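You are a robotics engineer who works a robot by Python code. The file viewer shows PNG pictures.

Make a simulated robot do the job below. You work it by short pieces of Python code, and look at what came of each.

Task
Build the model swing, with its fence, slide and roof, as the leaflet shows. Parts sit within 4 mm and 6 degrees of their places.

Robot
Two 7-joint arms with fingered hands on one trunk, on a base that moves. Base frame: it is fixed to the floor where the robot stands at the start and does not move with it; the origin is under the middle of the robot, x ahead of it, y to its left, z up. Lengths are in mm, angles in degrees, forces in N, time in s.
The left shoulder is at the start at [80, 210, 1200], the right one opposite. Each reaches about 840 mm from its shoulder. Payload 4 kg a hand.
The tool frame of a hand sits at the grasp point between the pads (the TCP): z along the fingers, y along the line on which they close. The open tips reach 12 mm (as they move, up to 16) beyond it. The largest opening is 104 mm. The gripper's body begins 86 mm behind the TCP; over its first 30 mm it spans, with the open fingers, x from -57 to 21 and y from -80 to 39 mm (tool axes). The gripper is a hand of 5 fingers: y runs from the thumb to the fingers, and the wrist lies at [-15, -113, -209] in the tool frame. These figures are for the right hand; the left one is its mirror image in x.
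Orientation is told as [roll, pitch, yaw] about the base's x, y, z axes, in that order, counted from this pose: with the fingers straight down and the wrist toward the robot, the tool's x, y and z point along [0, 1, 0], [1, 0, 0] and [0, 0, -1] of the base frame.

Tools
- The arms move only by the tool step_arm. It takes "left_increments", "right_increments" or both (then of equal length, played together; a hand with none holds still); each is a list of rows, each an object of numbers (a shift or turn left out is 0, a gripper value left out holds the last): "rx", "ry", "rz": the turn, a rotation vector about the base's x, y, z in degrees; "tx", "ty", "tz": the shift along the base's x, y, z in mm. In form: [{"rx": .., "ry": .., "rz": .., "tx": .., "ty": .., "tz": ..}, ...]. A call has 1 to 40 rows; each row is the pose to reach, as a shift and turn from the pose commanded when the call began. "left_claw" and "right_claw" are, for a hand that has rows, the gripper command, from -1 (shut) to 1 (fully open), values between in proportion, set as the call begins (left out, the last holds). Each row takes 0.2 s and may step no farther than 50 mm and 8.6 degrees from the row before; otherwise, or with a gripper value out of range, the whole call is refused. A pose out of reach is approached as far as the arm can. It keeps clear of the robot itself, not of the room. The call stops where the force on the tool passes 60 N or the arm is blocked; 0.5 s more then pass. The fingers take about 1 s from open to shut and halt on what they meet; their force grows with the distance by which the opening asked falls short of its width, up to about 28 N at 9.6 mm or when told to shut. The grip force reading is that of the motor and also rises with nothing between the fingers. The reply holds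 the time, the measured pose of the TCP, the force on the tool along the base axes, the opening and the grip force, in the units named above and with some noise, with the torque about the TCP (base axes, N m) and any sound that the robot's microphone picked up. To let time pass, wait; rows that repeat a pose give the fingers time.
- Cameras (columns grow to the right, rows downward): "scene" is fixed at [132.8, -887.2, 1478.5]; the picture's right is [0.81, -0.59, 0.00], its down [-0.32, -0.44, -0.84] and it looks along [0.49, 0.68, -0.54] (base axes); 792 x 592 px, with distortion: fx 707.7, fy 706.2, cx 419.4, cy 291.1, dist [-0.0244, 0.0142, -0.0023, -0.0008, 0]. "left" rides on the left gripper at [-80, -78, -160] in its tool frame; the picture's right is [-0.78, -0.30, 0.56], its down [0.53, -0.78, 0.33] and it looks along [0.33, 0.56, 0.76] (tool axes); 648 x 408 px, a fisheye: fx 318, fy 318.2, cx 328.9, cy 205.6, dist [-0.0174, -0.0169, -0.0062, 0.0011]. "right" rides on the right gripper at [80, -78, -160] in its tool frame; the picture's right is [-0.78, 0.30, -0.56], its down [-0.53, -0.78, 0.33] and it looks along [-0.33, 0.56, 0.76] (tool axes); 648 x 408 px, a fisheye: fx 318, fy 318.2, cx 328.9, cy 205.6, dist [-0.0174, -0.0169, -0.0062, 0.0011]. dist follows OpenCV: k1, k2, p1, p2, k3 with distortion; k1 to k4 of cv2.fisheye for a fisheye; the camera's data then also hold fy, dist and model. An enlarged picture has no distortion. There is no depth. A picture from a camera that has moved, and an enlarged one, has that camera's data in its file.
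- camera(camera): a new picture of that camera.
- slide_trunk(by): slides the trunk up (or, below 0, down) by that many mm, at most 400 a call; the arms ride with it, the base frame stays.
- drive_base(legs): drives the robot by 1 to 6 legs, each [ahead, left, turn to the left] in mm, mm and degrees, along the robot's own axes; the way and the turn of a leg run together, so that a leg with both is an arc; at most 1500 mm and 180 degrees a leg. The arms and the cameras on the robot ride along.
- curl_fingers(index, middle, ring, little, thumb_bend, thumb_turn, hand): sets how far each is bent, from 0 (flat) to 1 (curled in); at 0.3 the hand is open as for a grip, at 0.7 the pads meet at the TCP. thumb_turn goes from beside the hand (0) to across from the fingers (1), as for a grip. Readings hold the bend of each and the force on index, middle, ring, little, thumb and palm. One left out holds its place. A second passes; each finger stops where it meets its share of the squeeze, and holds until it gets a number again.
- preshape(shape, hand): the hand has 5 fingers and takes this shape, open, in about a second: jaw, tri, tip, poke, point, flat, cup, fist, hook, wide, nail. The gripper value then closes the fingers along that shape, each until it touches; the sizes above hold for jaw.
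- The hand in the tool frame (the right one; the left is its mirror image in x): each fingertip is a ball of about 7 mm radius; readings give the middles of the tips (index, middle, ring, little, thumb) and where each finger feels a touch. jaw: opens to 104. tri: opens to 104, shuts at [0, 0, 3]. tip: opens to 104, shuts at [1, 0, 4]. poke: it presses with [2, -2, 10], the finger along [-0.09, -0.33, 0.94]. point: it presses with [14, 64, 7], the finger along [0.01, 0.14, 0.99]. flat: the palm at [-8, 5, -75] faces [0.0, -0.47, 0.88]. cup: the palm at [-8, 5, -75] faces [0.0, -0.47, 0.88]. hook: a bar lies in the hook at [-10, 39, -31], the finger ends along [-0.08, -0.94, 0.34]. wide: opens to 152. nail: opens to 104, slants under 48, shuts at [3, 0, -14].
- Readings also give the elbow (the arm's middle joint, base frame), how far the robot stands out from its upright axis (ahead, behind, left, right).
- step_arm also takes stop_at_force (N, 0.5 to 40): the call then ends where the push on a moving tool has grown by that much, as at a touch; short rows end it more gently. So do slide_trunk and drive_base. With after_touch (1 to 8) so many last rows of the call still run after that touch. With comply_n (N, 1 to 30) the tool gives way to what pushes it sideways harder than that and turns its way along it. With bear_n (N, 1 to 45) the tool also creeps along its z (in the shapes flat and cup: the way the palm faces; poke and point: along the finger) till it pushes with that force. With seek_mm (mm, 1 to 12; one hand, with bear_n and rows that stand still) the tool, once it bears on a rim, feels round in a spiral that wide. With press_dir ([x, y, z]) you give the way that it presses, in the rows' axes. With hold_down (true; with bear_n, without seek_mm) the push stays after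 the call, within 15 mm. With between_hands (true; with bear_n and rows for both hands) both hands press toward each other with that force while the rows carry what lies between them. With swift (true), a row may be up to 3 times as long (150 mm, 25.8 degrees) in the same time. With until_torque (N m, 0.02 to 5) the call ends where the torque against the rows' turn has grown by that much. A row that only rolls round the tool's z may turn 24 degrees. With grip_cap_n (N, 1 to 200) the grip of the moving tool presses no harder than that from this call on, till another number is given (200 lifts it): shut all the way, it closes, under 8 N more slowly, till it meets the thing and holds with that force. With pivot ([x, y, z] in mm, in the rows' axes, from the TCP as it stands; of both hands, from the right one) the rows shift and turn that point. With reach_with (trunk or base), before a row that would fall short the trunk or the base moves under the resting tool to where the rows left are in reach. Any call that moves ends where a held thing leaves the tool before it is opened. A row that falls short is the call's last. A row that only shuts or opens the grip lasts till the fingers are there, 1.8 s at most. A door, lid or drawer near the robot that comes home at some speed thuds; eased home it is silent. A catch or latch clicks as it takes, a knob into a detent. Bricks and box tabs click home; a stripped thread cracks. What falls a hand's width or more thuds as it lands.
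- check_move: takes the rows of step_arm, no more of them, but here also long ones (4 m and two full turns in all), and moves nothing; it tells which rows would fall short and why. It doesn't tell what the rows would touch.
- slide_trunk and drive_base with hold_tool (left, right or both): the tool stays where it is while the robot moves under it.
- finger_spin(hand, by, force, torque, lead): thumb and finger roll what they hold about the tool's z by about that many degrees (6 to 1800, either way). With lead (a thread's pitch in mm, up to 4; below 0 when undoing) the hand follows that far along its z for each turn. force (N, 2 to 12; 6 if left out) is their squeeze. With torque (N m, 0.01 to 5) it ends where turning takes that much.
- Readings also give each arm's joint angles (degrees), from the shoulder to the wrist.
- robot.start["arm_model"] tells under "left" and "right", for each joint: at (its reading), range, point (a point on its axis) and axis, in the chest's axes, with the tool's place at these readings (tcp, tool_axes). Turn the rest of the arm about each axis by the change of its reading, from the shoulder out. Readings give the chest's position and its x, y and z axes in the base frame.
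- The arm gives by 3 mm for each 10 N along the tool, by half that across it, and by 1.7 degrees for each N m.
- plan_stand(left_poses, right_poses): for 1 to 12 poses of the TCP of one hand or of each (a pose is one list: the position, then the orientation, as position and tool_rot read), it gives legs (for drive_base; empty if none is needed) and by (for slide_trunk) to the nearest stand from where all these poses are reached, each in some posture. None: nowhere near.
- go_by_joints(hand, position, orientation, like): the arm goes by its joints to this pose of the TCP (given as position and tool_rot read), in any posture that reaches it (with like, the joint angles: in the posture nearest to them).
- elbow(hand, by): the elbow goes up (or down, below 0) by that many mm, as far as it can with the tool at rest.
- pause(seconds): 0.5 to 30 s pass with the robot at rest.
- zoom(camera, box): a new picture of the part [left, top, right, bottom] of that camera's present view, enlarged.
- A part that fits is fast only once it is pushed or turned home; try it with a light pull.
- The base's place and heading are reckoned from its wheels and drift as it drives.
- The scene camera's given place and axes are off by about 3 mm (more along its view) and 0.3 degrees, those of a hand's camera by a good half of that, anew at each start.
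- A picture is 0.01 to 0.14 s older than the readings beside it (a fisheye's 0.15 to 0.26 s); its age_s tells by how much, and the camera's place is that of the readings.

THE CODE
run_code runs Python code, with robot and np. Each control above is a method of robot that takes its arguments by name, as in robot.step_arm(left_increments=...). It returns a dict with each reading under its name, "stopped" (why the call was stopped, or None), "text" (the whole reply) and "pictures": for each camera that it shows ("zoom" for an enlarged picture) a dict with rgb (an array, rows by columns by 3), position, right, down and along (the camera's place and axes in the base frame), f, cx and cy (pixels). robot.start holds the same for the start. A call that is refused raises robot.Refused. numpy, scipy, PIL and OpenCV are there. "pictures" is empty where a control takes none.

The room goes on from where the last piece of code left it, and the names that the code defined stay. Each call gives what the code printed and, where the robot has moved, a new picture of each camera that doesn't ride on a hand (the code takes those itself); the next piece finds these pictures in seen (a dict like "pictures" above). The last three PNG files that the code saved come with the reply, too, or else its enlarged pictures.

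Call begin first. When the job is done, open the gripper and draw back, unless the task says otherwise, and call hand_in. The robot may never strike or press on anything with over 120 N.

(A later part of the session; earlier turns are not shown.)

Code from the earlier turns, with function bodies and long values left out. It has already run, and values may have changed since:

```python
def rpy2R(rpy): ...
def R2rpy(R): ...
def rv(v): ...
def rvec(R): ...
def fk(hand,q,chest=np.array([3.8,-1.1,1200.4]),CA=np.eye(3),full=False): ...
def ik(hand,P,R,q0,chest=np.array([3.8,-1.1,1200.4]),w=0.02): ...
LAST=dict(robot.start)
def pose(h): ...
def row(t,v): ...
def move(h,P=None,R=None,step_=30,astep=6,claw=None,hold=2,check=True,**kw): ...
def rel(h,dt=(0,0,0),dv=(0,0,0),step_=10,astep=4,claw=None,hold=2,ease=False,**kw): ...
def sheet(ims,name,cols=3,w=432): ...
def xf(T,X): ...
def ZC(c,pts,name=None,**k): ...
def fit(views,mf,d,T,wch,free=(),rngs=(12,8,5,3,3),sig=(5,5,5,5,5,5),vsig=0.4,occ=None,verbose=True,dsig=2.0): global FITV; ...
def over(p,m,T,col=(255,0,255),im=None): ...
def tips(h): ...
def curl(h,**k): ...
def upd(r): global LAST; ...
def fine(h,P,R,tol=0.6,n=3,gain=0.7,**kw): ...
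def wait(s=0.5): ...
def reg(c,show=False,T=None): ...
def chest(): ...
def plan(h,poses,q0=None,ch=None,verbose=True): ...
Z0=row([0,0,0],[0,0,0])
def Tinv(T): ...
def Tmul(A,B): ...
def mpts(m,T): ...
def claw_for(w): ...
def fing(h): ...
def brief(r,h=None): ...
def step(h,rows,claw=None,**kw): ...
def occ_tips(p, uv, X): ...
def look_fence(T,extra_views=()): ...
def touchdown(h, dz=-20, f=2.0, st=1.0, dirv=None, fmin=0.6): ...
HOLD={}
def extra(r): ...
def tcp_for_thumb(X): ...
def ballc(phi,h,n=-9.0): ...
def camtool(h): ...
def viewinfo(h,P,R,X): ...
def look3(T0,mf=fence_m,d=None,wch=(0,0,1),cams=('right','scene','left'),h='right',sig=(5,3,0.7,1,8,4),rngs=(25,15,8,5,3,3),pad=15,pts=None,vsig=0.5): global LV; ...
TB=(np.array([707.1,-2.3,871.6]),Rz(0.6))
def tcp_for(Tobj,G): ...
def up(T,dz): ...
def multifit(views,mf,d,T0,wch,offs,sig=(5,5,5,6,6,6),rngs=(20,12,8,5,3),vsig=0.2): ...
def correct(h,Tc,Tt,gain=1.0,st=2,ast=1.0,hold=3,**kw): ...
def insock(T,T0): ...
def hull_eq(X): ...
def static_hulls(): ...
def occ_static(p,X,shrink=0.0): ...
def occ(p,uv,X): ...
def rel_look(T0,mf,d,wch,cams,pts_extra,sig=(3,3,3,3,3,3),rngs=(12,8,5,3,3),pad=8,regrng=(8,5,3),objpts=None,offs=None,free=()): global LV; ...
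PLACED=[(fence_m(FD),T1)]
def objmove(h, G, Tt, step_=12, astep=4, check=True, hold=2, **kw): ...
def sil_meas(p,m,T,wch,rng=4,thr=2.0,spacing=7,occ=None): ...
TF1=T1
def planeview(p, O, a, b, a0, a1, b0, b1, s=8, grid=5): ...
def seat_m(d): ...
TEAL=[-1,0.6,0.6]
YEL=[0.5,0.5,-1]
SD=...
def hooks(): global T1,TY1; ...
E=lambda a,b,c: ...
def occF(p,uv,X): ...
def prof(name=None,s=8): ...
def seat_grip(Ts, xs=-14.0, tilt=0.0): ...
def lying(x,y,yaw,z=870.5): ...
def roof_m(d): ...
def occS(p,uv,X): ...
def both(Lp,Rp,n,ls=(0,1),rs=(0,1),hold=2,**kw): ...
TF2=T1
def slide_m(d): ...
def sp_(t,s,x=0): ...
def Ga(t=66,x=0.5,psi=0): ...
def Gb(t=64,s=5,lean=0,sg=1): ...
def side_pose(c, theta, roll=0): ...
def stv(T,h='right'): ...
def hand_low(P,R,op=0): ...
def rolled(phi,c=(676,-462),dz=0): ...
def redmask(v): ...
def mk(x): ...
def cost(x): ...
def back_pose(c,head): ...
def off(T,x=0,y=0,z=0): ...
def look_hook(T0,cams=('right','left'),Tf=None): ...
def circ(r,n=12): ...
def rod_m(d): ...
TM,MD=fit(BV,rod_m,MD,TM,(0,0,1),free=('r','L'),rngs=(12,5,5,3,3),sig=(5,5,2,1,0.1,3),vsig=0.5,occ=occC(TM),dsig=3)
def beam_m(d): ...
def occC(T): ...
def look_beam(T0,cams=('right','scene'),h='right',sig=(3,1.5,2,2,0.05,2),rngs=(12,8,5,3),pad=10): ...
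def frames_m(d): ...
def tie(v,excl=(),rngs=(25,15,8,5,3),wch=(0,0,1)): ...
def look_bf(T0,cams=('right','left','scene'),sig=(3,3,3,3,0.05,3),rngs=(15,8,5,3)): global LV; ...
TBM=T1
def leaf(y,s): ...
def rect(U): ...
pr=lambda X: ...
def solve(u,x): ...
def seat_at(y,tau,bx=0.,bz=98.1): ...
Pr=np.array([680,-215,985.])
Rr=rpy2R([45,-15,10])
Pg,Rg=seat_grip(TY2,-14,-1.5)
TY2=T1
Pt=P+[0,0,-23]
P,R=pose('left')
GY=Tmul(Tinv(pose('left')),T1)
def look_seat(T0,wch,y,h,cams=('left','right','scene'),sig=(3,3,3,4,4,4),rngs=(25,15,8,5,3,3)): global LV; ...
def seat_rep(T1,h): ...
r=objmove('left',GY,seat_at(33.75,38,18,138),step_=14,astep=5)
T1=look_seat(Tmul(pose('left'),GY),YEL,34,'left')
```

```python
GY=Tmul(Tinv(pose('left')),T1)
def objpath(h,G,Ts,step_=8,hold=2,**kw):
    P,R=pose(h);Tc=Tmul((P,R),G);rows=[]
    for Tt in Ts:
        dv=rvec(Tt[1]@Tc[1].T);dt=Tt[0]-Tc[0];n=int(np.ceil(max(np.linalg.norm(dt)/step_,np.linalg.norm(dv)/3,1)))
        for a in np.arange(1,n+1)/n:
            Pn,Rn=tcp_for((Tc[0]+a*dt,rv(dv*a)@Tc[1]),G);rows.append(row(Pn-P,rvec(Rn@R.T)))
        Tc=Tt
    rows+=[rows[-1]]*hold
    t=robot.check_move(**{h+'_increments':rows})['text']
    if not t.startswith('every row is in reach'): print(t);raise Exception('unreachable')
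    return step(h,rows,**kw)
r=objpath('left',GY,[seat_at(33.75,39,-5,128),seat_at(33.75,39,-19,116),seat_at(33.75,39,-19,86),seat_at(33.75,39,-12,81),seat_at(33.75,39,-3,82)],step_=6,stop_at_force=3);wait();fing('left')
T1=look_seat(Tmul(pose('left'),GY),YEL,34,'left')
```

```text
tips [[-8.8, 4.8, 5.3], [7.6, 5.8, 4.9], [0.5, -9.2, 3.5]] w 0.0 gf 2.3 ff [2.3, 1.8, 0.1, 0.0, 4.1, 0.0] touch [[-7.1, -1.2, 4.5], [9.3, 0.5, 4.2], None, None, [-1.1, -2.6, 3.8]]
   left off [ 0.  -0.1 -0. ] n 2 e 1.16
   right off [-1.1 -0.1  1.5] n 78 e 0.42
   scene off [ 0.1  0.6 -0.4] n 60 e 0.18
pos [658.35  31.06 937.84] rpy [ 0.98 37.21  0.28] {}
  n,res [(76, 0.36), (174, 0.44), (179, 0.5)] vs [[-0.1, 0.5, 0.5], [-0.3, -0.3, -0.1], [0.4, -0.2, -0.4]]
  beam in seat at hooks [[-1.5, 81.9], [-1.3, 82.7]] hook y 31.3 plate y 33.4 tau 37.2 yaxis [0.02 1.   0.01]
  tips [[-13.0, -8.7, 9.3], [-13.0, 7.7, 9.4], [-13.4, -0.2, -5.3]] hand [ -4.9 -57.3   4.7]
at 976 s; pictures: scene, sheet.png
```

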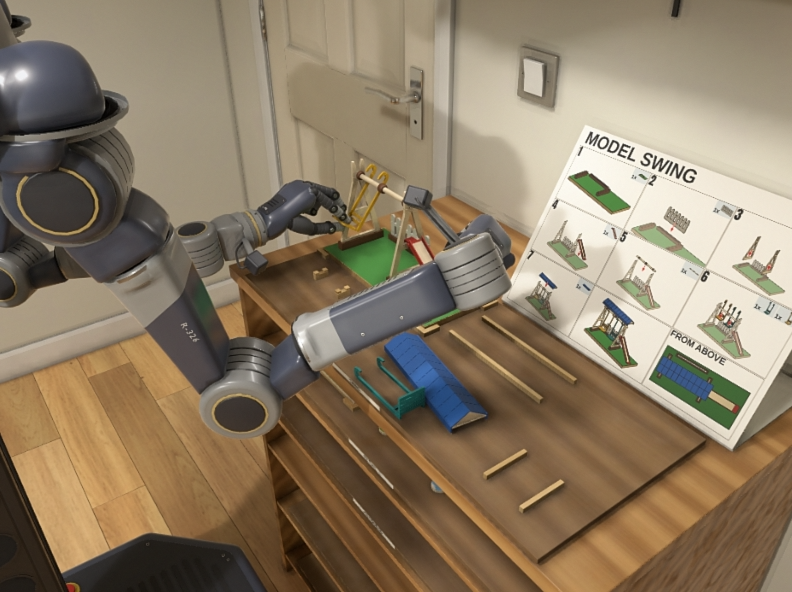

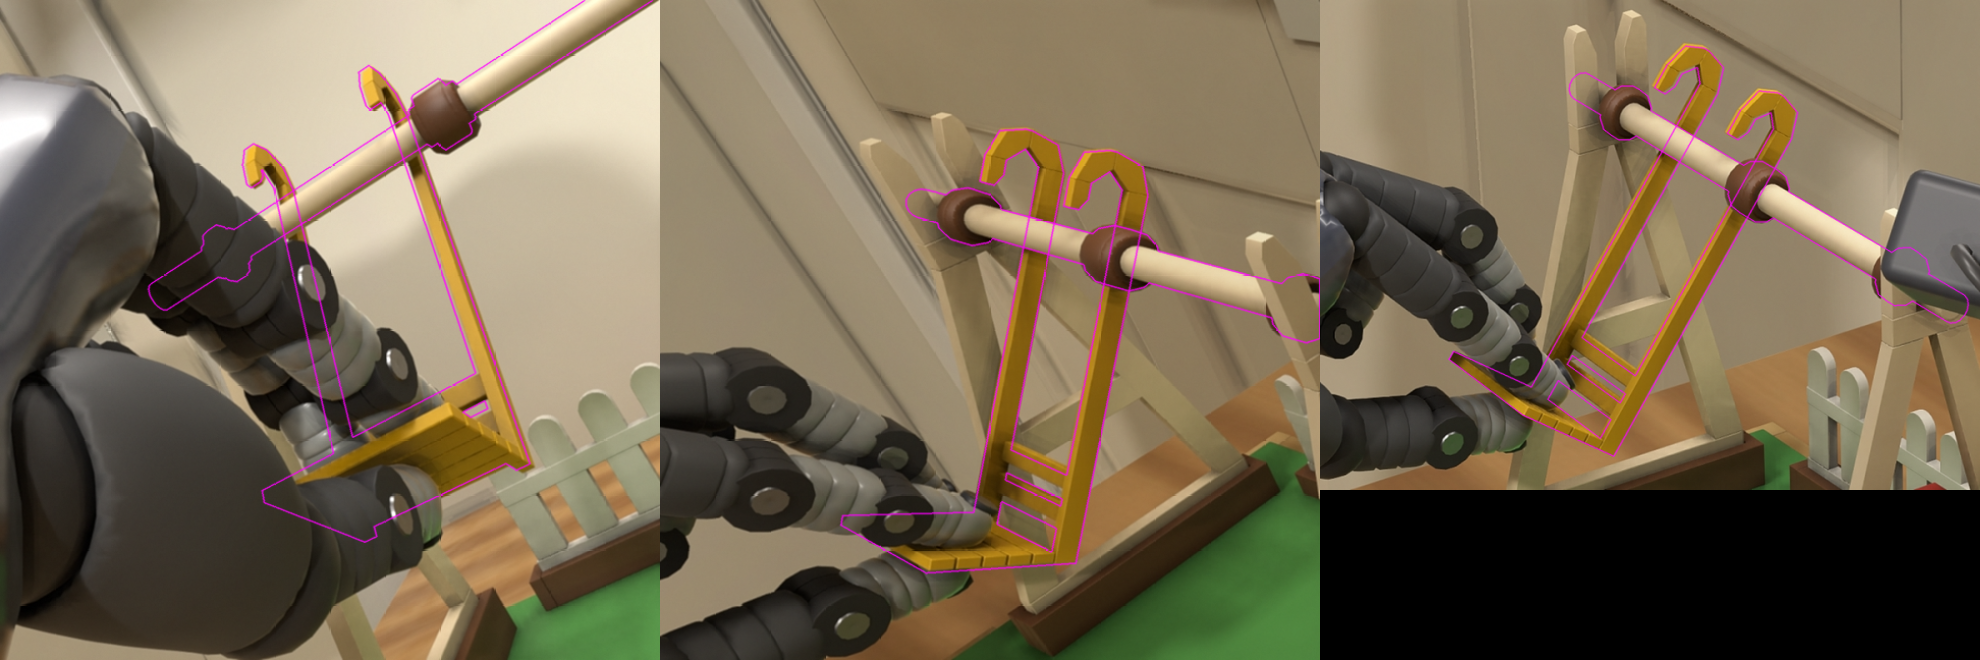

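```python
GY=Tmul(Tinv(pose('left')),T1)
r=objpath('left',GY,[seat_at(33.75,37.2,1.5,84),seat_at(33.75,37.2,1.2,92),seat_at(33.75,37.2,0.5,96.3)],step_=2,stop_at_force=2.5);wait();fing('left');print(LAST['left_mean force'])
T1=look_seat(Tmul(pose('left'),GY),YEL,34,'left')
```

```text
tips [[-8.8, 4.8, 5.3], [7.6, 5.8, 4.9], [-0.1, -8.9, 3.7]] w 0.0 gf 2.8 ff [2.1, 1.7, 0.1, 0.1, 4.0, 0.0] touch [[-7.8, -0.8, 3.5], [9.0, -0.1, 4.2], None, None, [-1.2, -2.8, 3.9]]
[-0.2, 0.04, 0.44]
   left off [-0.   0.1 -0. ] n 0 e 9.00
   right off [-1.3 -0.6  1.7] n 64 e 0.35
   scene off [-0.3  0.1 -0.2] n 106 e 0.37
pos [647.79  32.43 928.3 ] rpy [-0.17 37.55  0.46] {}
  n,res [(76, 0.26), (178, 0.49), (186, 0.47)] vs [[-0.1, 0.4, 0.3], [-0.2, -0.1, 0.1], [0.3, -0.2, -0.4]]
  beam in seat at hooks [[0.6, 96.3], [0.7, 96.2]] hook y 35.0 plate y 34.8 tau 37.5 yaxis [ 0.  1. -0.]
  tips [[-13.1, -8.7, 7.6], [-13.2, 7.7, 7.5], [-13.4, -0.9, -6.7]] hand [ -6.8 -56.9   7.4]
at 979 s; pictures: scene, sheet.png
```

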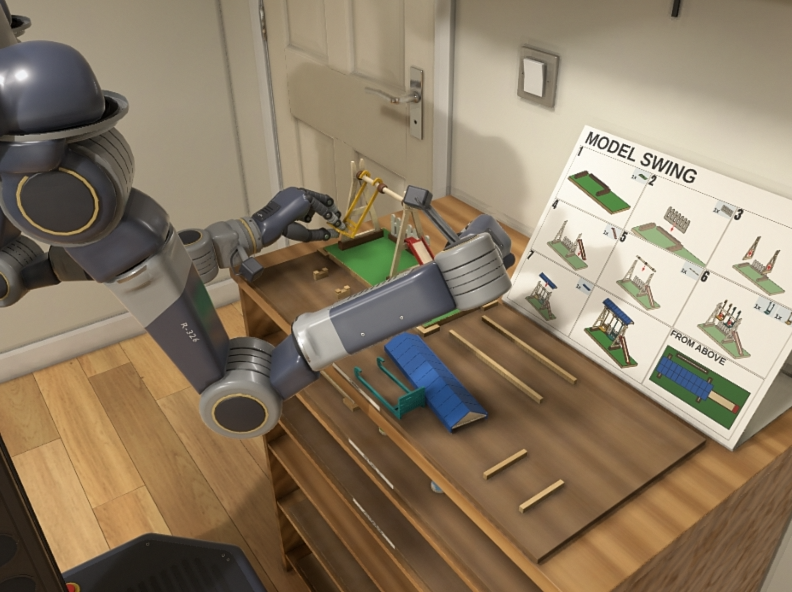

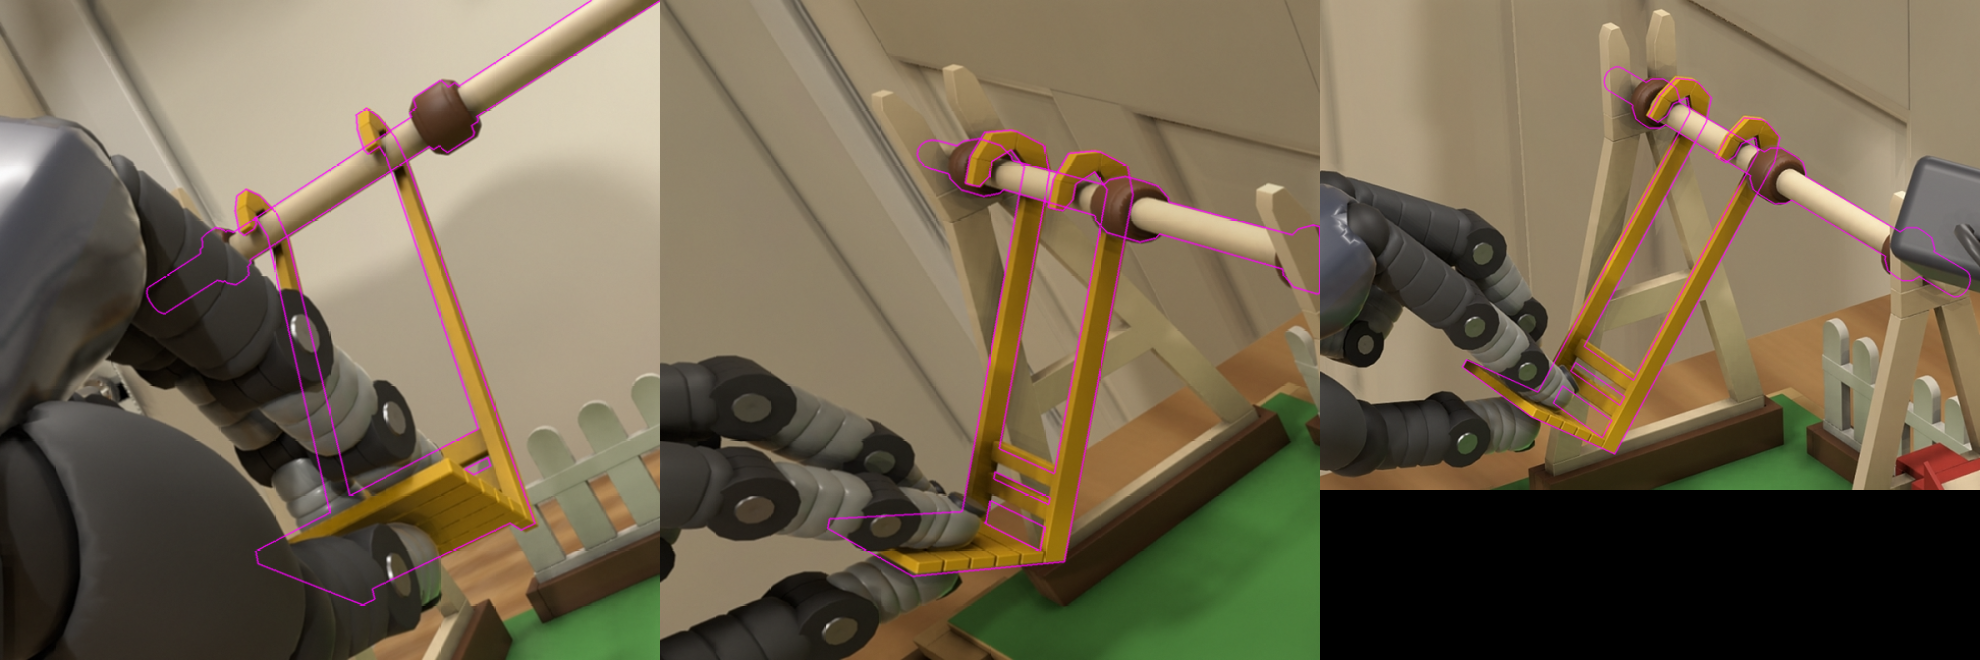

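```python
def pinch_c(h): t=tips(h);return ((t[0]+t[1])/2+t[4])/2
def arc(h,T1,y,tau0,tau1,bz=97.6,dp=0.,n=10,**kw):
    P,R=pose(h);c=pinch_c(h);cs=xf(Tinv(T1),c);ct=(c-P)@R;rows=[]
    b0=xf(Tinv(T1),xf((TBM[0],TB[1]),np.array([0,y,0.])))
    for a in np.arange(1,n+1)/n:
        k=min(1,a*3);T=seat_at(y,tau0+(tau1-tau0)*a,b0[0]*(1-k)-0.3*k,b0[2]+(bz-b0[2])*k);Rn=rv(TB[1][:,1]*dp*a)@R
        rows.append(row(xf(T,cs)-Rn@ct-P,rvec(Rn@R.T)))
    rows+=[rows[-1]]*2
    t=robot.check_move(**{h+'_increments':rows})['text']
    if not t.startswith('every row is in reach'): print(t);raise Exception('unreachable')
    return step(h,rows,**kw)
r=arc('left',T1,33.75,37.5,13,dp=-2,n=12,stop_at_force=3);wait();fing('left');print(LAST['left_mean force'],pose('left')[0])
T1=look_seat(seat_at(33.75,13,0,97.6),YEL,34,'left')
```

```text
tips [[-8.8, 4.8, 5.3], [7.6, 5.8, 4.9], [0.6, -10.0, 4.1]] w 0.0 gf 2.8 ff [3.0, 2.2, 0.1, 0.1, 4.7, 0.0] touch [[-8.4, 0.2, 5.1], [9.7, 1.4, 5.9], None, None, [-1.0, -4.8, 0.0]]
[-0.04, 0.41, 0.73] [669.   31.7 917.9]
   left off [0. 0. 0.] n 0 e 9.00
   right off [-0.9  0.7  1.2] n 77 e 0.13
   scene off [ 0.1  0.5 -0.5] n 35 e 0.39
pos [686.18  30.87 908.69] rpy [ 0.06 12.6   0.44] {}
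  n,res [(95, 0.5), (165, 0.47), (162, 0.44)] vs [[-0.1, 0.4, 0.8], [-0.3, 0.1, -0.2], [0.4, -0.4, -0.6]]
  beam in seat at hooks [[-0.6, 97.7], [-0.5, 97.8]] hook y 32.7 plate y 32.9 tau 12.6 yaxis [0. 1. 0.]
  tips [[-12.2, -7.6, 8.8], [-12.4, 8.9, 8.8], [-17.9, 0.9, -5.5]] hand [ -6.9 -59.3   7.5]
at 983 s; pictures: scene, sheet.png
```

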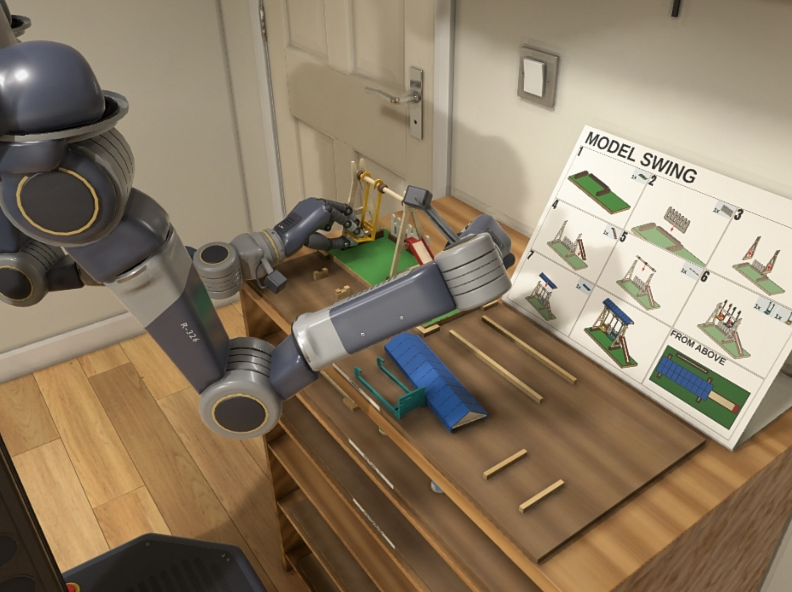

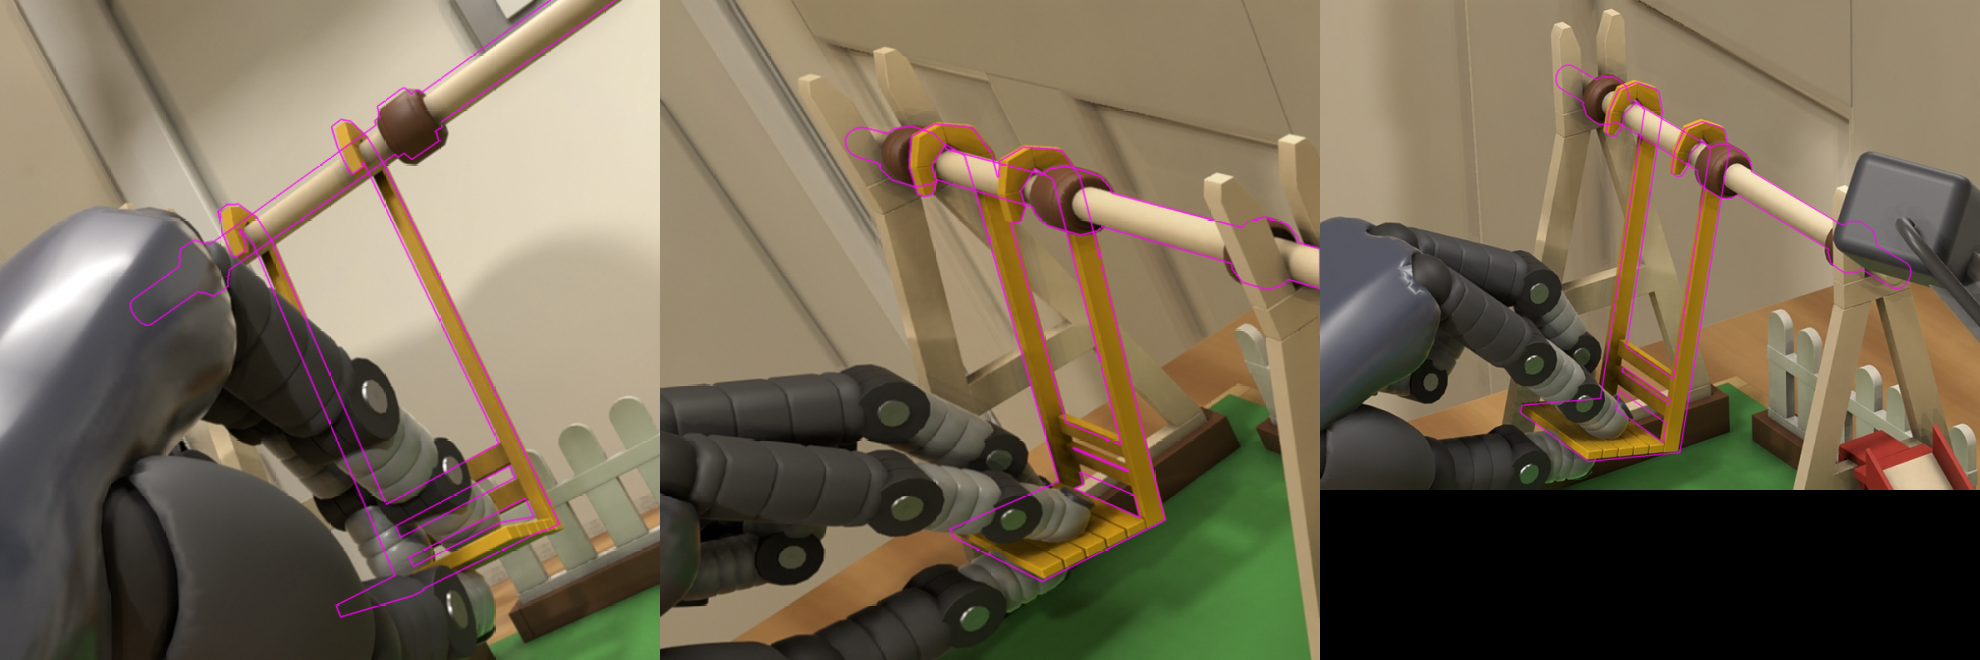

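```python
r=arc('left',T1,33.9,12.6,3.5,bz=98.2,dp=0,n=6,stop_at_force=3);wait();fing('left');print(LAST['left_mean force'],pose('left')[0])
T1=look_seat(seat_at(33.75,3.5,0,98),YEL,34,'left')
step('left',[Z0]*5,claw=claw_for(20));HOLD['left']=False;fing('left')
rel('left',(-35,0,2),step_=5);rel('left',(-30,0,10),step_=12);robot.pause(seconds=3);wait()
T1=look_seat(seat_at(33.75,0,0,98.5),YEL,34,None)
```

```text
tips [[-8.8, 4.8, 5.3], [7.6, 5.8, 4.9], [0.4, -11.2, 4.0]] w 0.0 gf 3.1 ff [4.2, 4.2, 0.0, 0.0, 6.0, 0.0] touch [[-8.1, 0.2, 6.5], [8.8, 3.2, 9.4], None, None, [-1.3, -8.0, -5.3]]
[-0.65, 0.14, 2.4] [683.5  32.4 914. ]
   left off [0. 0. 0.] n 0 e 9.00
   right off [-1.1  0.1  1.3] n 82 e 0.18
   scene off [0.7 0.2 0.1] n 66 e 0.80
pos [700.6   32.4  906.55] rpy [0.2  4.78 0.07] {}
  n,res [(82, 0.47), (152, 0.49), (158, 0.49)] vs [[0.1, -0.0, 0.5], [-0.5, 0.2, -0.3], [0.4, -0.2, -0.2]]
  beam in seat at hooks [[-2.0, 97.8], [-1.6, 97.9]] hook y 33.8 plate y 34.3 tau 4.8 yaxis [0.01 1.   0.  ]
  tips [[-10.7, -8.5, 8.6], [-10.8, 7.9, 8.6], [-18.9, -0.4, -5.8]] hand [ -7.2 -59.5   7.4]
  tips [[-8.5, 17.1, 3.7], [9.1, 17.0, 4.4], [-0.4, -18.3, 3.2]] w 20.4 gf 0.0 ff [0.0, 0.0, 0.0, 0.0, 0.1, 0.1] touch None
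   left off [ 0.1 -0.3  0. ] n 4 e 0.86
   right off [-1.1  0.3  1.2] n 107 e 0.74
   scene off [-0.1  0.6 -0.1] n 84 e 0.26
pos [707.79  31.73 907.11] rpy [ 0.16 -0.55  0.99] {}
  n,res [(166, 0.95), (191, 0.56), (196, 0.3)] vs [[-0.1, 0.2, -0.4], [-0.4, -0.1, 0.2], [0.4, -0.1, 0.2]]
  beam in seat at hooks [[0.2, 97.1], [-0.0, 97.2]] hook y 33.2 plate y 33.5 tau -0.6 yaxis [-0.01  1.    0.  ]
at 994 s; pictures: scene, sheet.png
```

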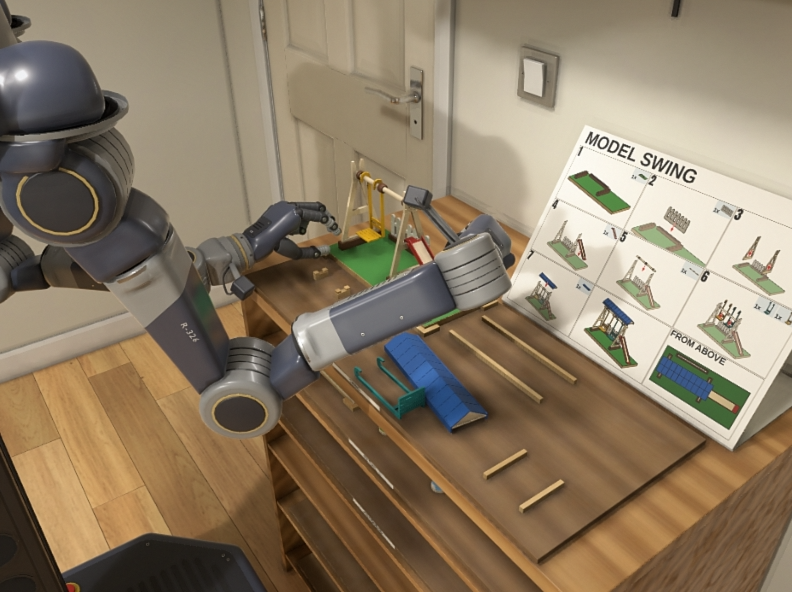

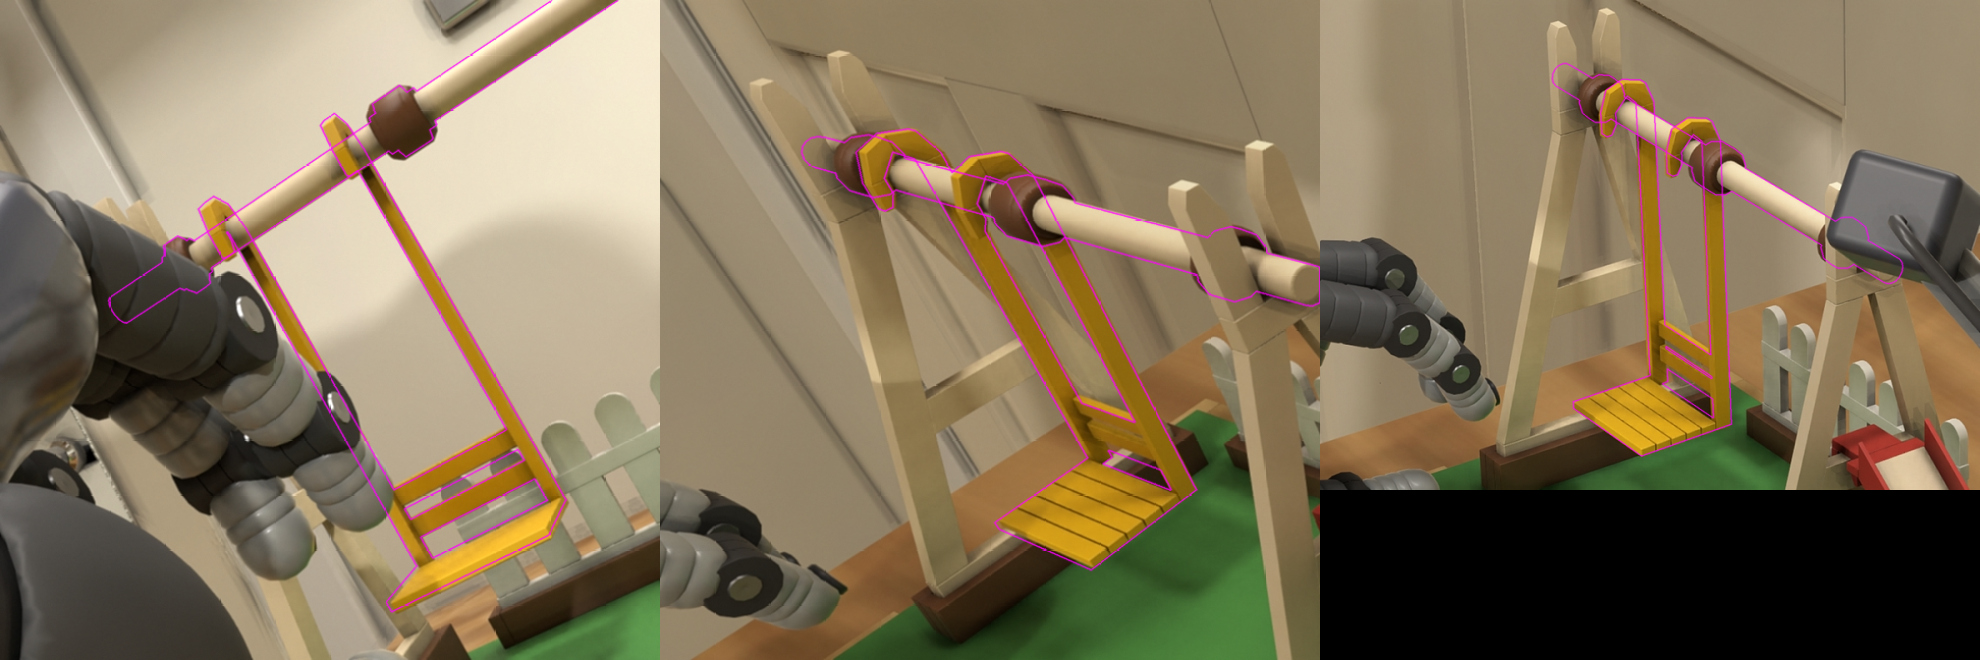

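```python
TYF=T1;PLACED.append((seat_m(SD),TYF));SH_=static_hulls()
PL=np.array([675,215,985.]);RL=rpy2R([-45,-15,-10]);plan('left',[(np.array([580,120,970.]),rpy2R([-20,-35,0])),(PL,RL)])
rel('left',(-30,10,30),step_=15,hold=0);move('left',np.array([585,150,975.]),rpy2R([-20,-35,0]),step_=25,hold=0);move('left',PL,RL,step_=25)
TT3=lying(526.7,-334.8,90.6,870.4);Pg,Rg=seat_grip(TT3,-14,1.5)
move('right',np.array([610,-310,975.]),rpy2R([15,-5,45]),step_=25,claw=claw_for(21),grip_cap_n=200)
move('right',Pg+[0,0,45],Rg,step_=20);move('right',Pg+[0,0,22],Rg,step_=8);fine('right',Pg+[0,0,22],Rg);wait();fing('right')
T1=look3(TT3,seat_m,SD,wch=TEAL,cams=('right','scene'),h='right',sig=(2,2,0.7,0.7,0.7,2),rngs=(15,8,5,3,3),pad=12)
```

```text
left [580. 120. 970.] err 0.0 path 0.1 q [-62. -32.  41. 130.  -4. -32.  42.] margin 17.0 elbow [132. 356. 973.] wrist [ 377.  206. 1062.]
left [675. 215. 985.] err 0.0 path 0.0 q [-104.  -54.  100.   88.  106.  -50.  -10.] margin 3.0 elbow [ 267.  449. 1041.] wrist [ 560.  396. 1088.]
  pose error [ 0.6 -0.5 -2. ] [ 0.35 -0.07  0.02]
  pose error [-1.39  0.36  2.6 ] [-0.2 -0.  -0.1]
  at [ 526.6 -333.   910. ] [ 0.   1.7 90.5] err [-0.09  0.46  0.1 ]
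  tips [[7.8, 17.9, 4.5], [-9.4, 17.3, 4.3], [-0.1, -18.6, 3.4]] w 22.1 gf 0.2 ff [0.0, 0.0, 0.1, 0.1, 0.1, 0.0] touch None
pos [ 527.24 -333.71  870.27] rpy [ 86.24  89.9  176.84] {}
  n,res [(111, 0.42), (93, 0.48)] vs [[0.3, -0.7, -0.3], [-0.3, 0.7, 0.4]]
  tips local [[-34.7, 8.5, 18.5], [-34.9, -8.7, 17.9], [-36.9, 0.6, -18.0]]
at 1009 s; pictures: scene, sheet.png
```

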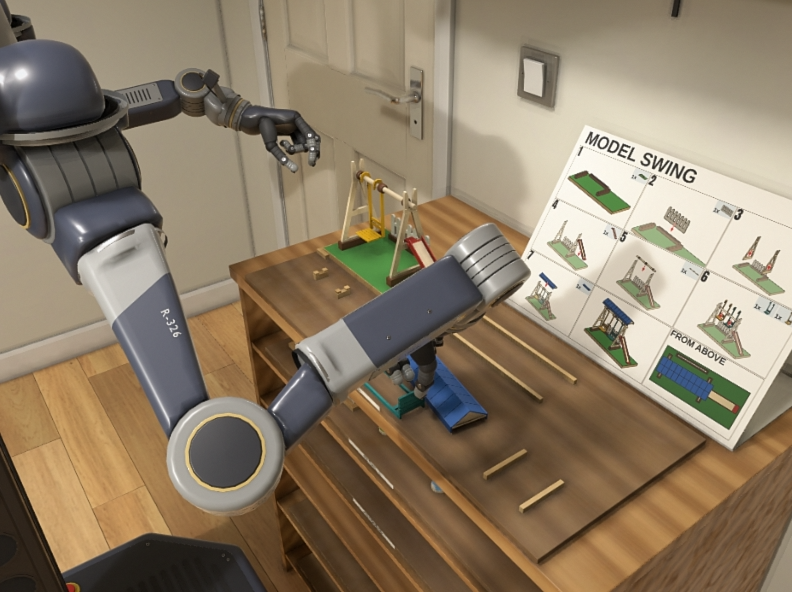

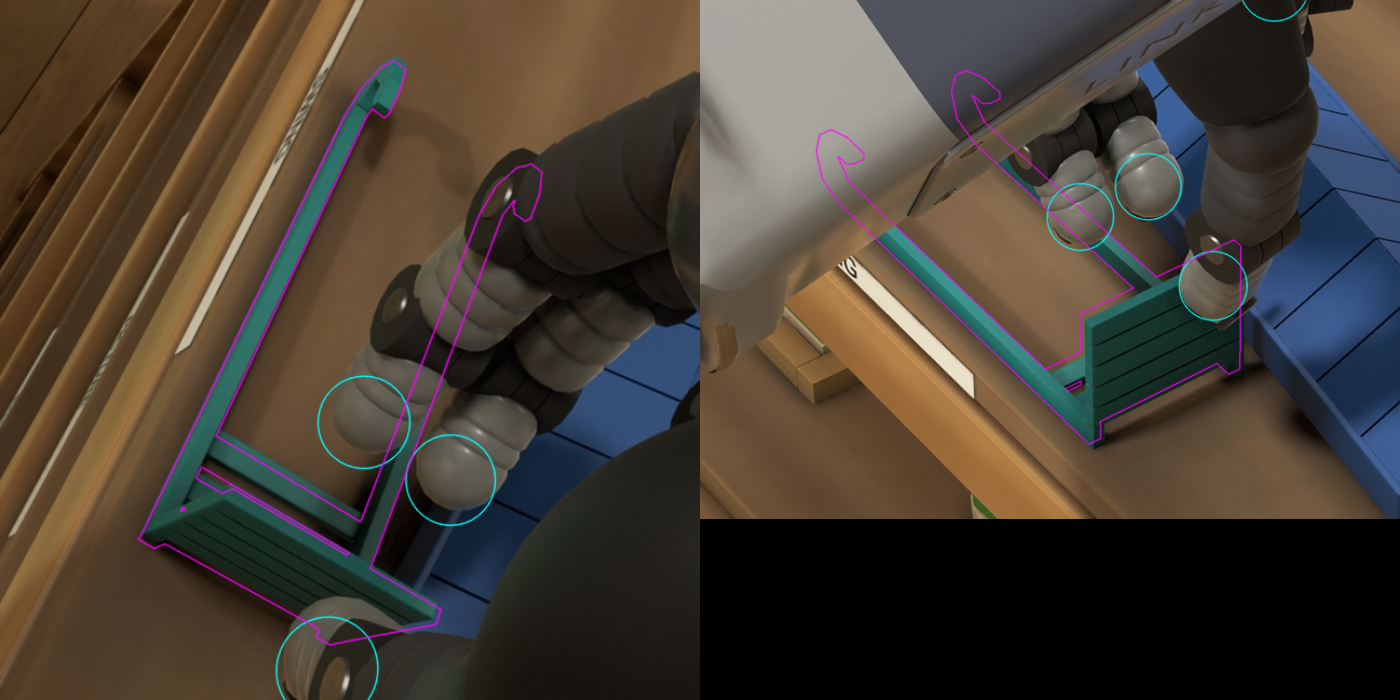

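```python
TT3=T1;P,R=pose('right');Pt=P+[0,1.3,-23]
move('right',Pt,R,step_=4,stop_at_force=3);fine('right',Pt,R,n=1);wait()
r=step('right',[Z0]*8,claw=-1,grip_cap_n=3);print(r['stopped']);wait();fing('right');print(LAST['right_mean force'])
HOLD['right']=True;GT=Tmul(Tinv(pose('right')),TT3)
P,R=pose('right');move('right',P+[-2,0,8],R,step_=3,hold=0);move('right',P+[-2,5,36],rv(np.array([14.,0,0]))@R,step_=7);wait();fing('right')
T1=look3(Tmul(pose('right'),GT),seat_m,SD,wch=TEAL,cams=('right','scene'),h='right',sig=(3,3,3,5,5,5),rngs=(30,18,10,5,3,3),pad=15)
print(T1[1].round(2))
```

```text
pose error [2.  0.5 0.2] [ 0.4  -0.3   0.11]
  at [ 526.3 -333.   887.5] [ 0.1  1.7 90.6] err [-0.3 -1.3  0.5]
None
  tips [[8.9, 7.5, 4.0], [-8.6, 6.1, 3.4], [0.8, -7.5, 3.4]] w 0.1 gf 2.6 ff [1.1, 1.4, 0.0, 0.1, 2.4, 0.1] touch [[10.2, 1.1, 4.6], [-7.7, -0.6, 4.2], None, None, [-0.2, -2.2, 3.8]]
[0.23, 0.12, 0.11]
  tips [[8.9, 7.5, 4.0], [-8.6, 6.1, 3.4], [0.8, -7.5, 3.4]] w 0.1 gf 3.1 ff [1.2, 1.3, 0.0, 0.0, 2.4, 0.1] touch [[9.7, 2.2, 3.5], [-7.8, 0.6, 4.0], None, None, [0.3, -2.0, 2.2]]
pos [ 524.64 -324.93  908.5 ] rpy [ 16.8   79.53 102.89] {}
  n,res [(87, 0.09), (24, 0.26)] vs [[0.1, -0.3, -0.3], [-0.1, 0.3, 0.3]]
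  tips local [[-12.5, 10.3, 7.5], [-13.7, -7.2, 7.5], [-12.8, 1.0, -6.8]]
[[-0.04 -1.    0.07]
 [ 0.18  0.06  0.98]
 [-0.98  0.05  0.17]]
at 1020 s; pictures: scene, sheet.png
```

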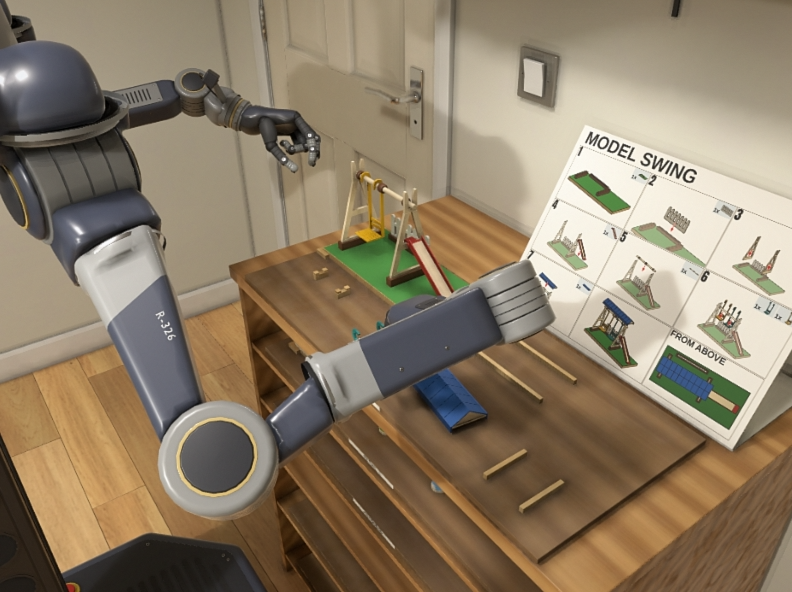

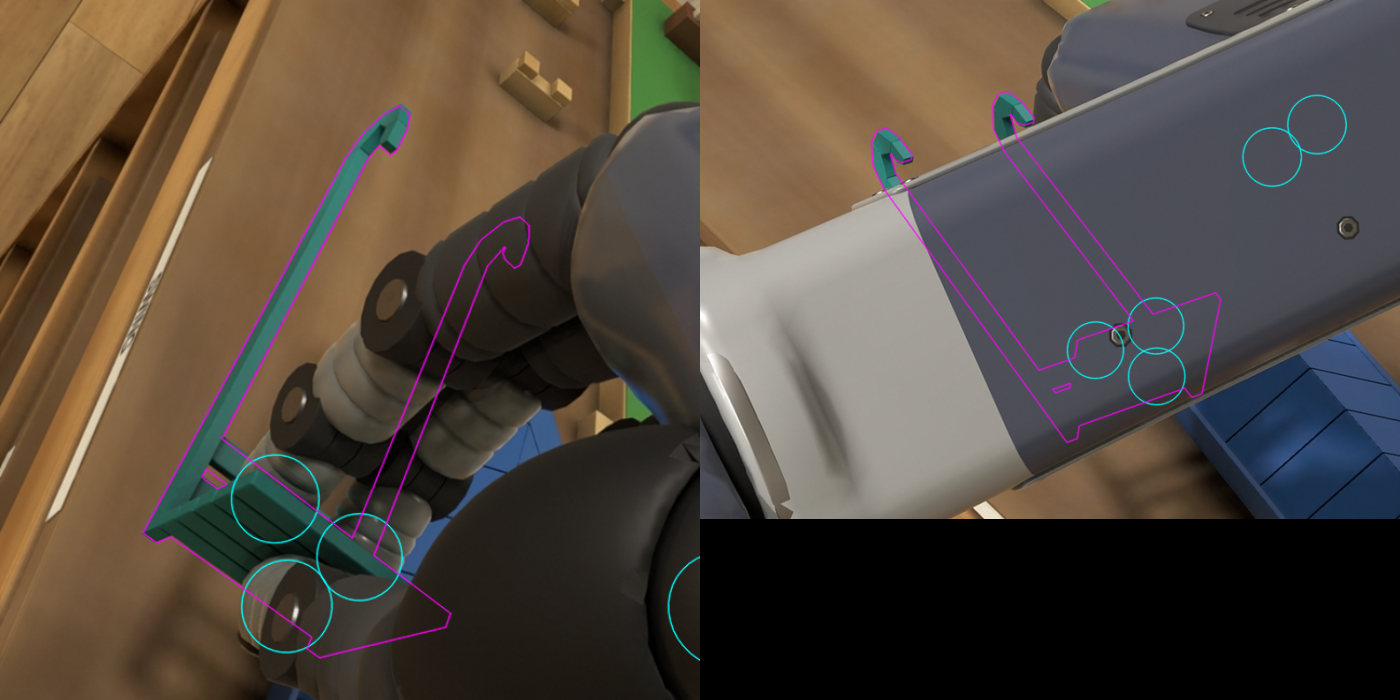

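```python
GT=Tmul(Tinv(pose('right')),T1)
W=[(np.array([545,-200,918.]),E(0,68,45)),(np.array([562,-48,914.]),E(0,50,3)),seat_at(-33.75,36,18,138)]
plan('right',[tcp_for(T,GT) for T in W]);print(R2rpy(tcp_for(W[2],GT)[1]))
objmove('right',GT,W[0],step_=22,astep=7,hold=0);objmove('right',GT,W[1],step_=22,astep=7,hold=0);objmove('right',GT,W[2],step_=14,astep=5);wait();fing('right')
T1=look_seat(Tmul(pose('right'),GT),TEAL,-34,'right',cams=('right','left','scene'))
```

```text
right [ 540. -203.  934.] err 0.0 path 0.0 q [107.   3. -73. 118.  63. -95. -64.] margin 0.0 elbow [ 206. -212.  918.] wrist [ 420. -349. 1079.]
right [552. -48. 927.] err 0.0 path 0.0 q [  57.  -66.  -43.  119.   74.  -23. -127.] margin 0.0 elbow [  63.   19. 1108.] wrist [ 329.  -77. 1007.]
right [599. -36. 913.] err 0.0 path 0.0 q [  73.  -64.  -41.  102.  100.  -44. -157.] margin 2.0 elbow [ 132.   51. 1098.] wrist [362. -56. 937.]
[ -9.24 -55.76   9.3 ]
right hand would fall short: row 10 (row 10: the arm would meet the robot's body; short by 6.0 mm and 2.0 degrees; another posture of the arm reaches the last pose; with reach_with the robot looks for a place from which the rows are in reach)
right fingertips at the last pose, as now bent (base frame): [[560.0, -38.0, 927.0], [560.0, -56.0, 927.0], [509.0, -74.0, 968.0], [505.0, -85.0, 973.0], [548.0, -48.0, 918.0]]
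Traceback (most recent call last):
  File "code175", line 4, in <module>
    objmove('right',GT,W[0],step_=22,astep=7,hold=0);objmove('right',GT,W[1],step_=22,astep=7,hold=0);objmove('right',GT,W[2],step_=14,astep=5);wait();fing('right')
                                                     ~~~~~~~^^^^^^^^^^^^^^^^^^^^^^^^^^^^^^^^^^^^^^^^^
  File "code75", line 13, in objmove
    if not t.startswith('every row is in reach'): print(t);raise Exception('unreachable')
                                                           ^^^^^^^^^^^^^^^^^^^^^^^^^^^^^^
Exception: unreachable
at 1023 s; pictures: scene
```

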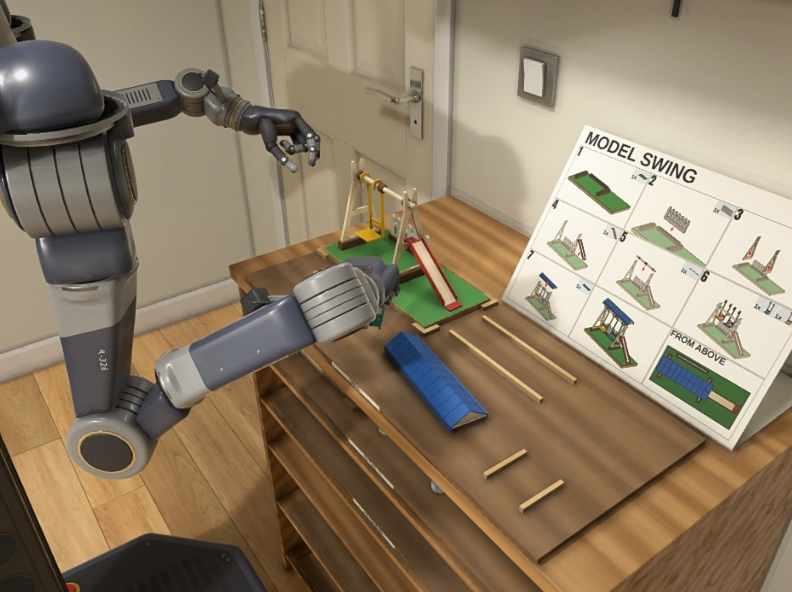

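```python
print(LAST['right_elbow'] if 'right_elbow' in LAST else [k for k in LAST if 'elbow' in k],LAST['right_joint angles'])
r=upd(robot.elbow(hand='right',by=60));extra(r);print(r['text'][:300]);print(LAST['right_elbow'],LAST['right_joint angles']);fing('right')
def chk(h,poses):
    P,R=pose(h);rows=[row(p-P,rvec(R_@R.T)) for p,R_ in poses];t=robot.check_move(**{h+'_increments':rows})['text'];print(t.split('\n')[0][:400])
W=[(np.array([570,-55,916.]),E(0,52,6)),seat_at(-33.75,36,18,138),seat_at(-33.75,36,-19,116),seat_at(-33.75,36,-19,86),seat_at(-33.75,36,0,97)]
pe=(xf(seat_at(-33.75,0,0,97),np.array([-14,0,1.25])),rpy2R([-9,-59,9]))
chk('right',[tcp_for(T,GT) for T in W]+[pe])
```

```text
[209.2, -210.9, 919.1] [107.9, 2.1, -73.2, 118.1, 62.5, -95.9, -64.9]
  ! right hand out of reach, approached as far as the arm can: row 1
time_s: 1023.7
left_position: [674.3, 215.3, 985.3]
left_tool_rot: [-44.8, -14.9, -9.7]
left_force: [-0.3, -0.1, 0.2]
left_ft_torque: [-0.01, 0.03, -0.01]
left_gripper_width: 20.4
left_grasp_force: 0.1
left_shape: tri
left_bend: [0.62, 0.63, 0.95, 0.96, 0.62, 1.0]
left_finger forces: [0.0, 0.0, 0.0,
[208.1, -208.2, 915.8] [107.8, 2.1, -73.1, 118.2, 62.4, -95.9, -64.9]
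  tips [[8.9, 7.5, 4.0], [-8.6, 6.1, 3.4], [0.8, -7.5, 3.4]] w 0.1 gf 3.2 ff [1.1, 1.3, 0.0, 0.0, 2.3, 0.0] touch [[9.9, 1.7, 4.3], [-7.6, 0.2, 3.8], None, None, [-0.3, -1.8, 2.9]]
right hand would fall short: row 2 (row 2: the arm would meet the robot's body; short by 46.0 mm and 17.0 degrees; another posture of the arm reaches the last pose; with reach_with the robot looks for a place from which the rows are in reach)
at 1024 s; pictures: scene
```

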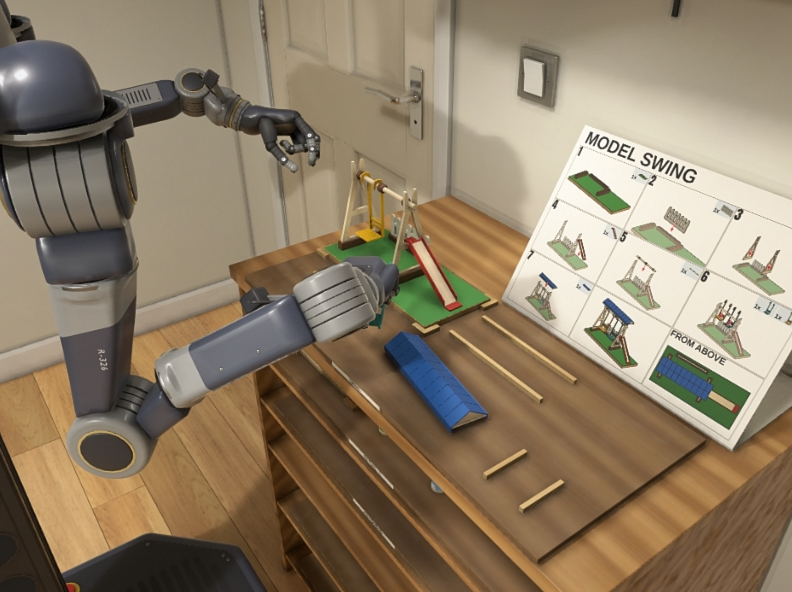

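```python
P,R=pose('right');q0=np.array(LAST['right_joint angles'],float);ch=chest();Pt=P+[5,10,20]
for s in(0,-30,-50):
    qs=q0.copy();qs[2]+=qs[0]-s;qs[0]=s;qs[1]=-3
    q1,e=ik('right',Pt,R,qs,ch);dev=[]
    for a in np.linspace(0,1,11):
        p_,R_=fk('right',q0+(q1-q0)*a,ch);dev.append(np.r_[p_-(P+(Pt-P)*a),np.linalg.norm(rvec(R_@R.T))])
    dev=np.array(dev);print(s,q1.round(),round(e,2),'dev min',dev.min(0).round(1),'max',dev.max(0).round(1))
    plan('right',[tcp_for(T,GT) for T in W]+[pe],q0=q1)
```

```text
0 [   0.    4.   34.  120.   59. -100.  -62.] 0.0 dev min [-1.8 -6.4 -0.6  0. ] max [1.1 1.9 1.4 1.6]
right [560. -55. 929.] err 0.0 path 0.0 q [ 37. -45. -45. 122.   6. -13. -42.] margin 21.0 elbow [  42.  -85. 1014.] wrist [ 342.  -95. 1017.]
right [599. -36. 913.] err 0.0 path 0.0 q [ 37. -36. -49. 102.   7.  18. -38.] margin 30.0 elbow [  70. -108.  981.] wrist [362. -56. 937.]
right [642. -35. 909.] err 0.0 path 0.0 q [ 49. -30. -58.  96.   9.  15. -39.] margin 36.0 elbow [109. -99. 963.] wrist [405. -55. 933.]
right [659. -35. 934.] err 0.0 path 0.0 q [ 57. -30. -65.  99.   8.   9. -41.] margin 36.0 elbow [124. -84. 964.] wrist [423. -55. 957.]
right [638. -35. 936.] err 0.0 path 0.0 q [ 50. -33. -59. 102.   8.  11. -40.] margin 33.0 elbow [103. -88. 971.] wrist [401. -55. 960.]
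right [694. -36. 908.] err 0.0 path 0.0 q [ 67. -23. -75.  87.  10.  17. -37.] margin 40.0 elbow [ 161. -104.  943.] wrist [456. -55. 919.]
-30 [ -26.    7.   63.  120.   56. -104.  -64.] 0.01 dev min [ -2.5 -17.1  -1.4   0. ] max [5.5 1.9 6.5 4. ]
right [560. -55. 929.] err 0.0 path 0.0 q [ 34. -43. -45. 122.  -5. -13. -29.] margin 23.0 elbow [  42.  -98. 1007.] wrist [ 342.  -95. 1017.]
right [599. -36. 913.] err 0.0 path 0.0 q [ 40. -38. -49. 102.  -4.  18. -29.] margin 28.0 elbow [ 69. -93. 989.] wrist [362. -56. 937.]
right [642. -35. 909.] err 0.0 path 0.0 q [ 51. -32. -58.  96.  -3.  15. -29.] margin 34.0 elbow [109. -87. 969.] wrist [405. -55. 933.]
right [659. -35. 934.] err 0.0 path 0.0 q [ 58. -32. -65.  99.  -4.   9. -30.] margin 34.0 elbow [123. -76. 968.] wrist [423. -55. 957.]
right [638. -35. 936.] err 0.0 path 0.0 q [ 51. -34. -59. 102.  -4.  11. -30.] margin 32.0 elbow [102. -79. 976.] wrist [401. -55. 960.]
right [694. -36. 908.] err 0.0 path 0.0 q [ 68. -25. -74.  87.  -2.  17. -27.] margin 39.0 elbow [159. -90. 950.] wrist [456. -55. 919.]
-50 [ -36.   12.   76.  120.   53. -107.  -67.] 0.02 dev min [ -3.6 -31.9  -2.8   0. ] max [11.3  1.9 13.7  7.1]
right [560. -55. 929.] err 0.0 path 0.0 q [ 34. -42. -44. 122.  -8. -13. -25.] margin 24.0 elbow [  42. -102. 1005.] wrist [ 342.  -95. 1017.]
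right [599. -36. 913.] err 0.0 path 0.0 q [ 41. -38. -49. 102.  -7.  18. -26.] margin 28.0 elbow [ 69. -89. 991.] wrist [362. -56. 937.]
right [642. -35. 909.] err 0.0 path 0.0 q [ 52. -33. -58.  96.  -6.  15. -26.] margin 33.0 elbow [108. -83. 971.] wrist [405. -55. 933.]
right [659. -35. 934.] err 0.0 path 0.0 q [ 58. -32. -65.  99.  -7.   9. -27.] margin 34.0 elbow [123. -74. 969.] wrist [423. -55. 957.]
right [638. -35. 936.] err 0.0 path 0.0 q [ 52. -35. -59. 102.  -7.  11. -27.] margin 31.0 elbow [102. -76. 978.] wrist [401. -55. 960.]
right [694. -36. 908.] err 0.0 path 0.0 q [ 69. -26. -74.  87.  -5.  17. -25.] margin 38.0 elbow [159. -86. 951.] wrist [456. -55. 919.]
at 1024 s; pictures: none, as the robot has not moved
```

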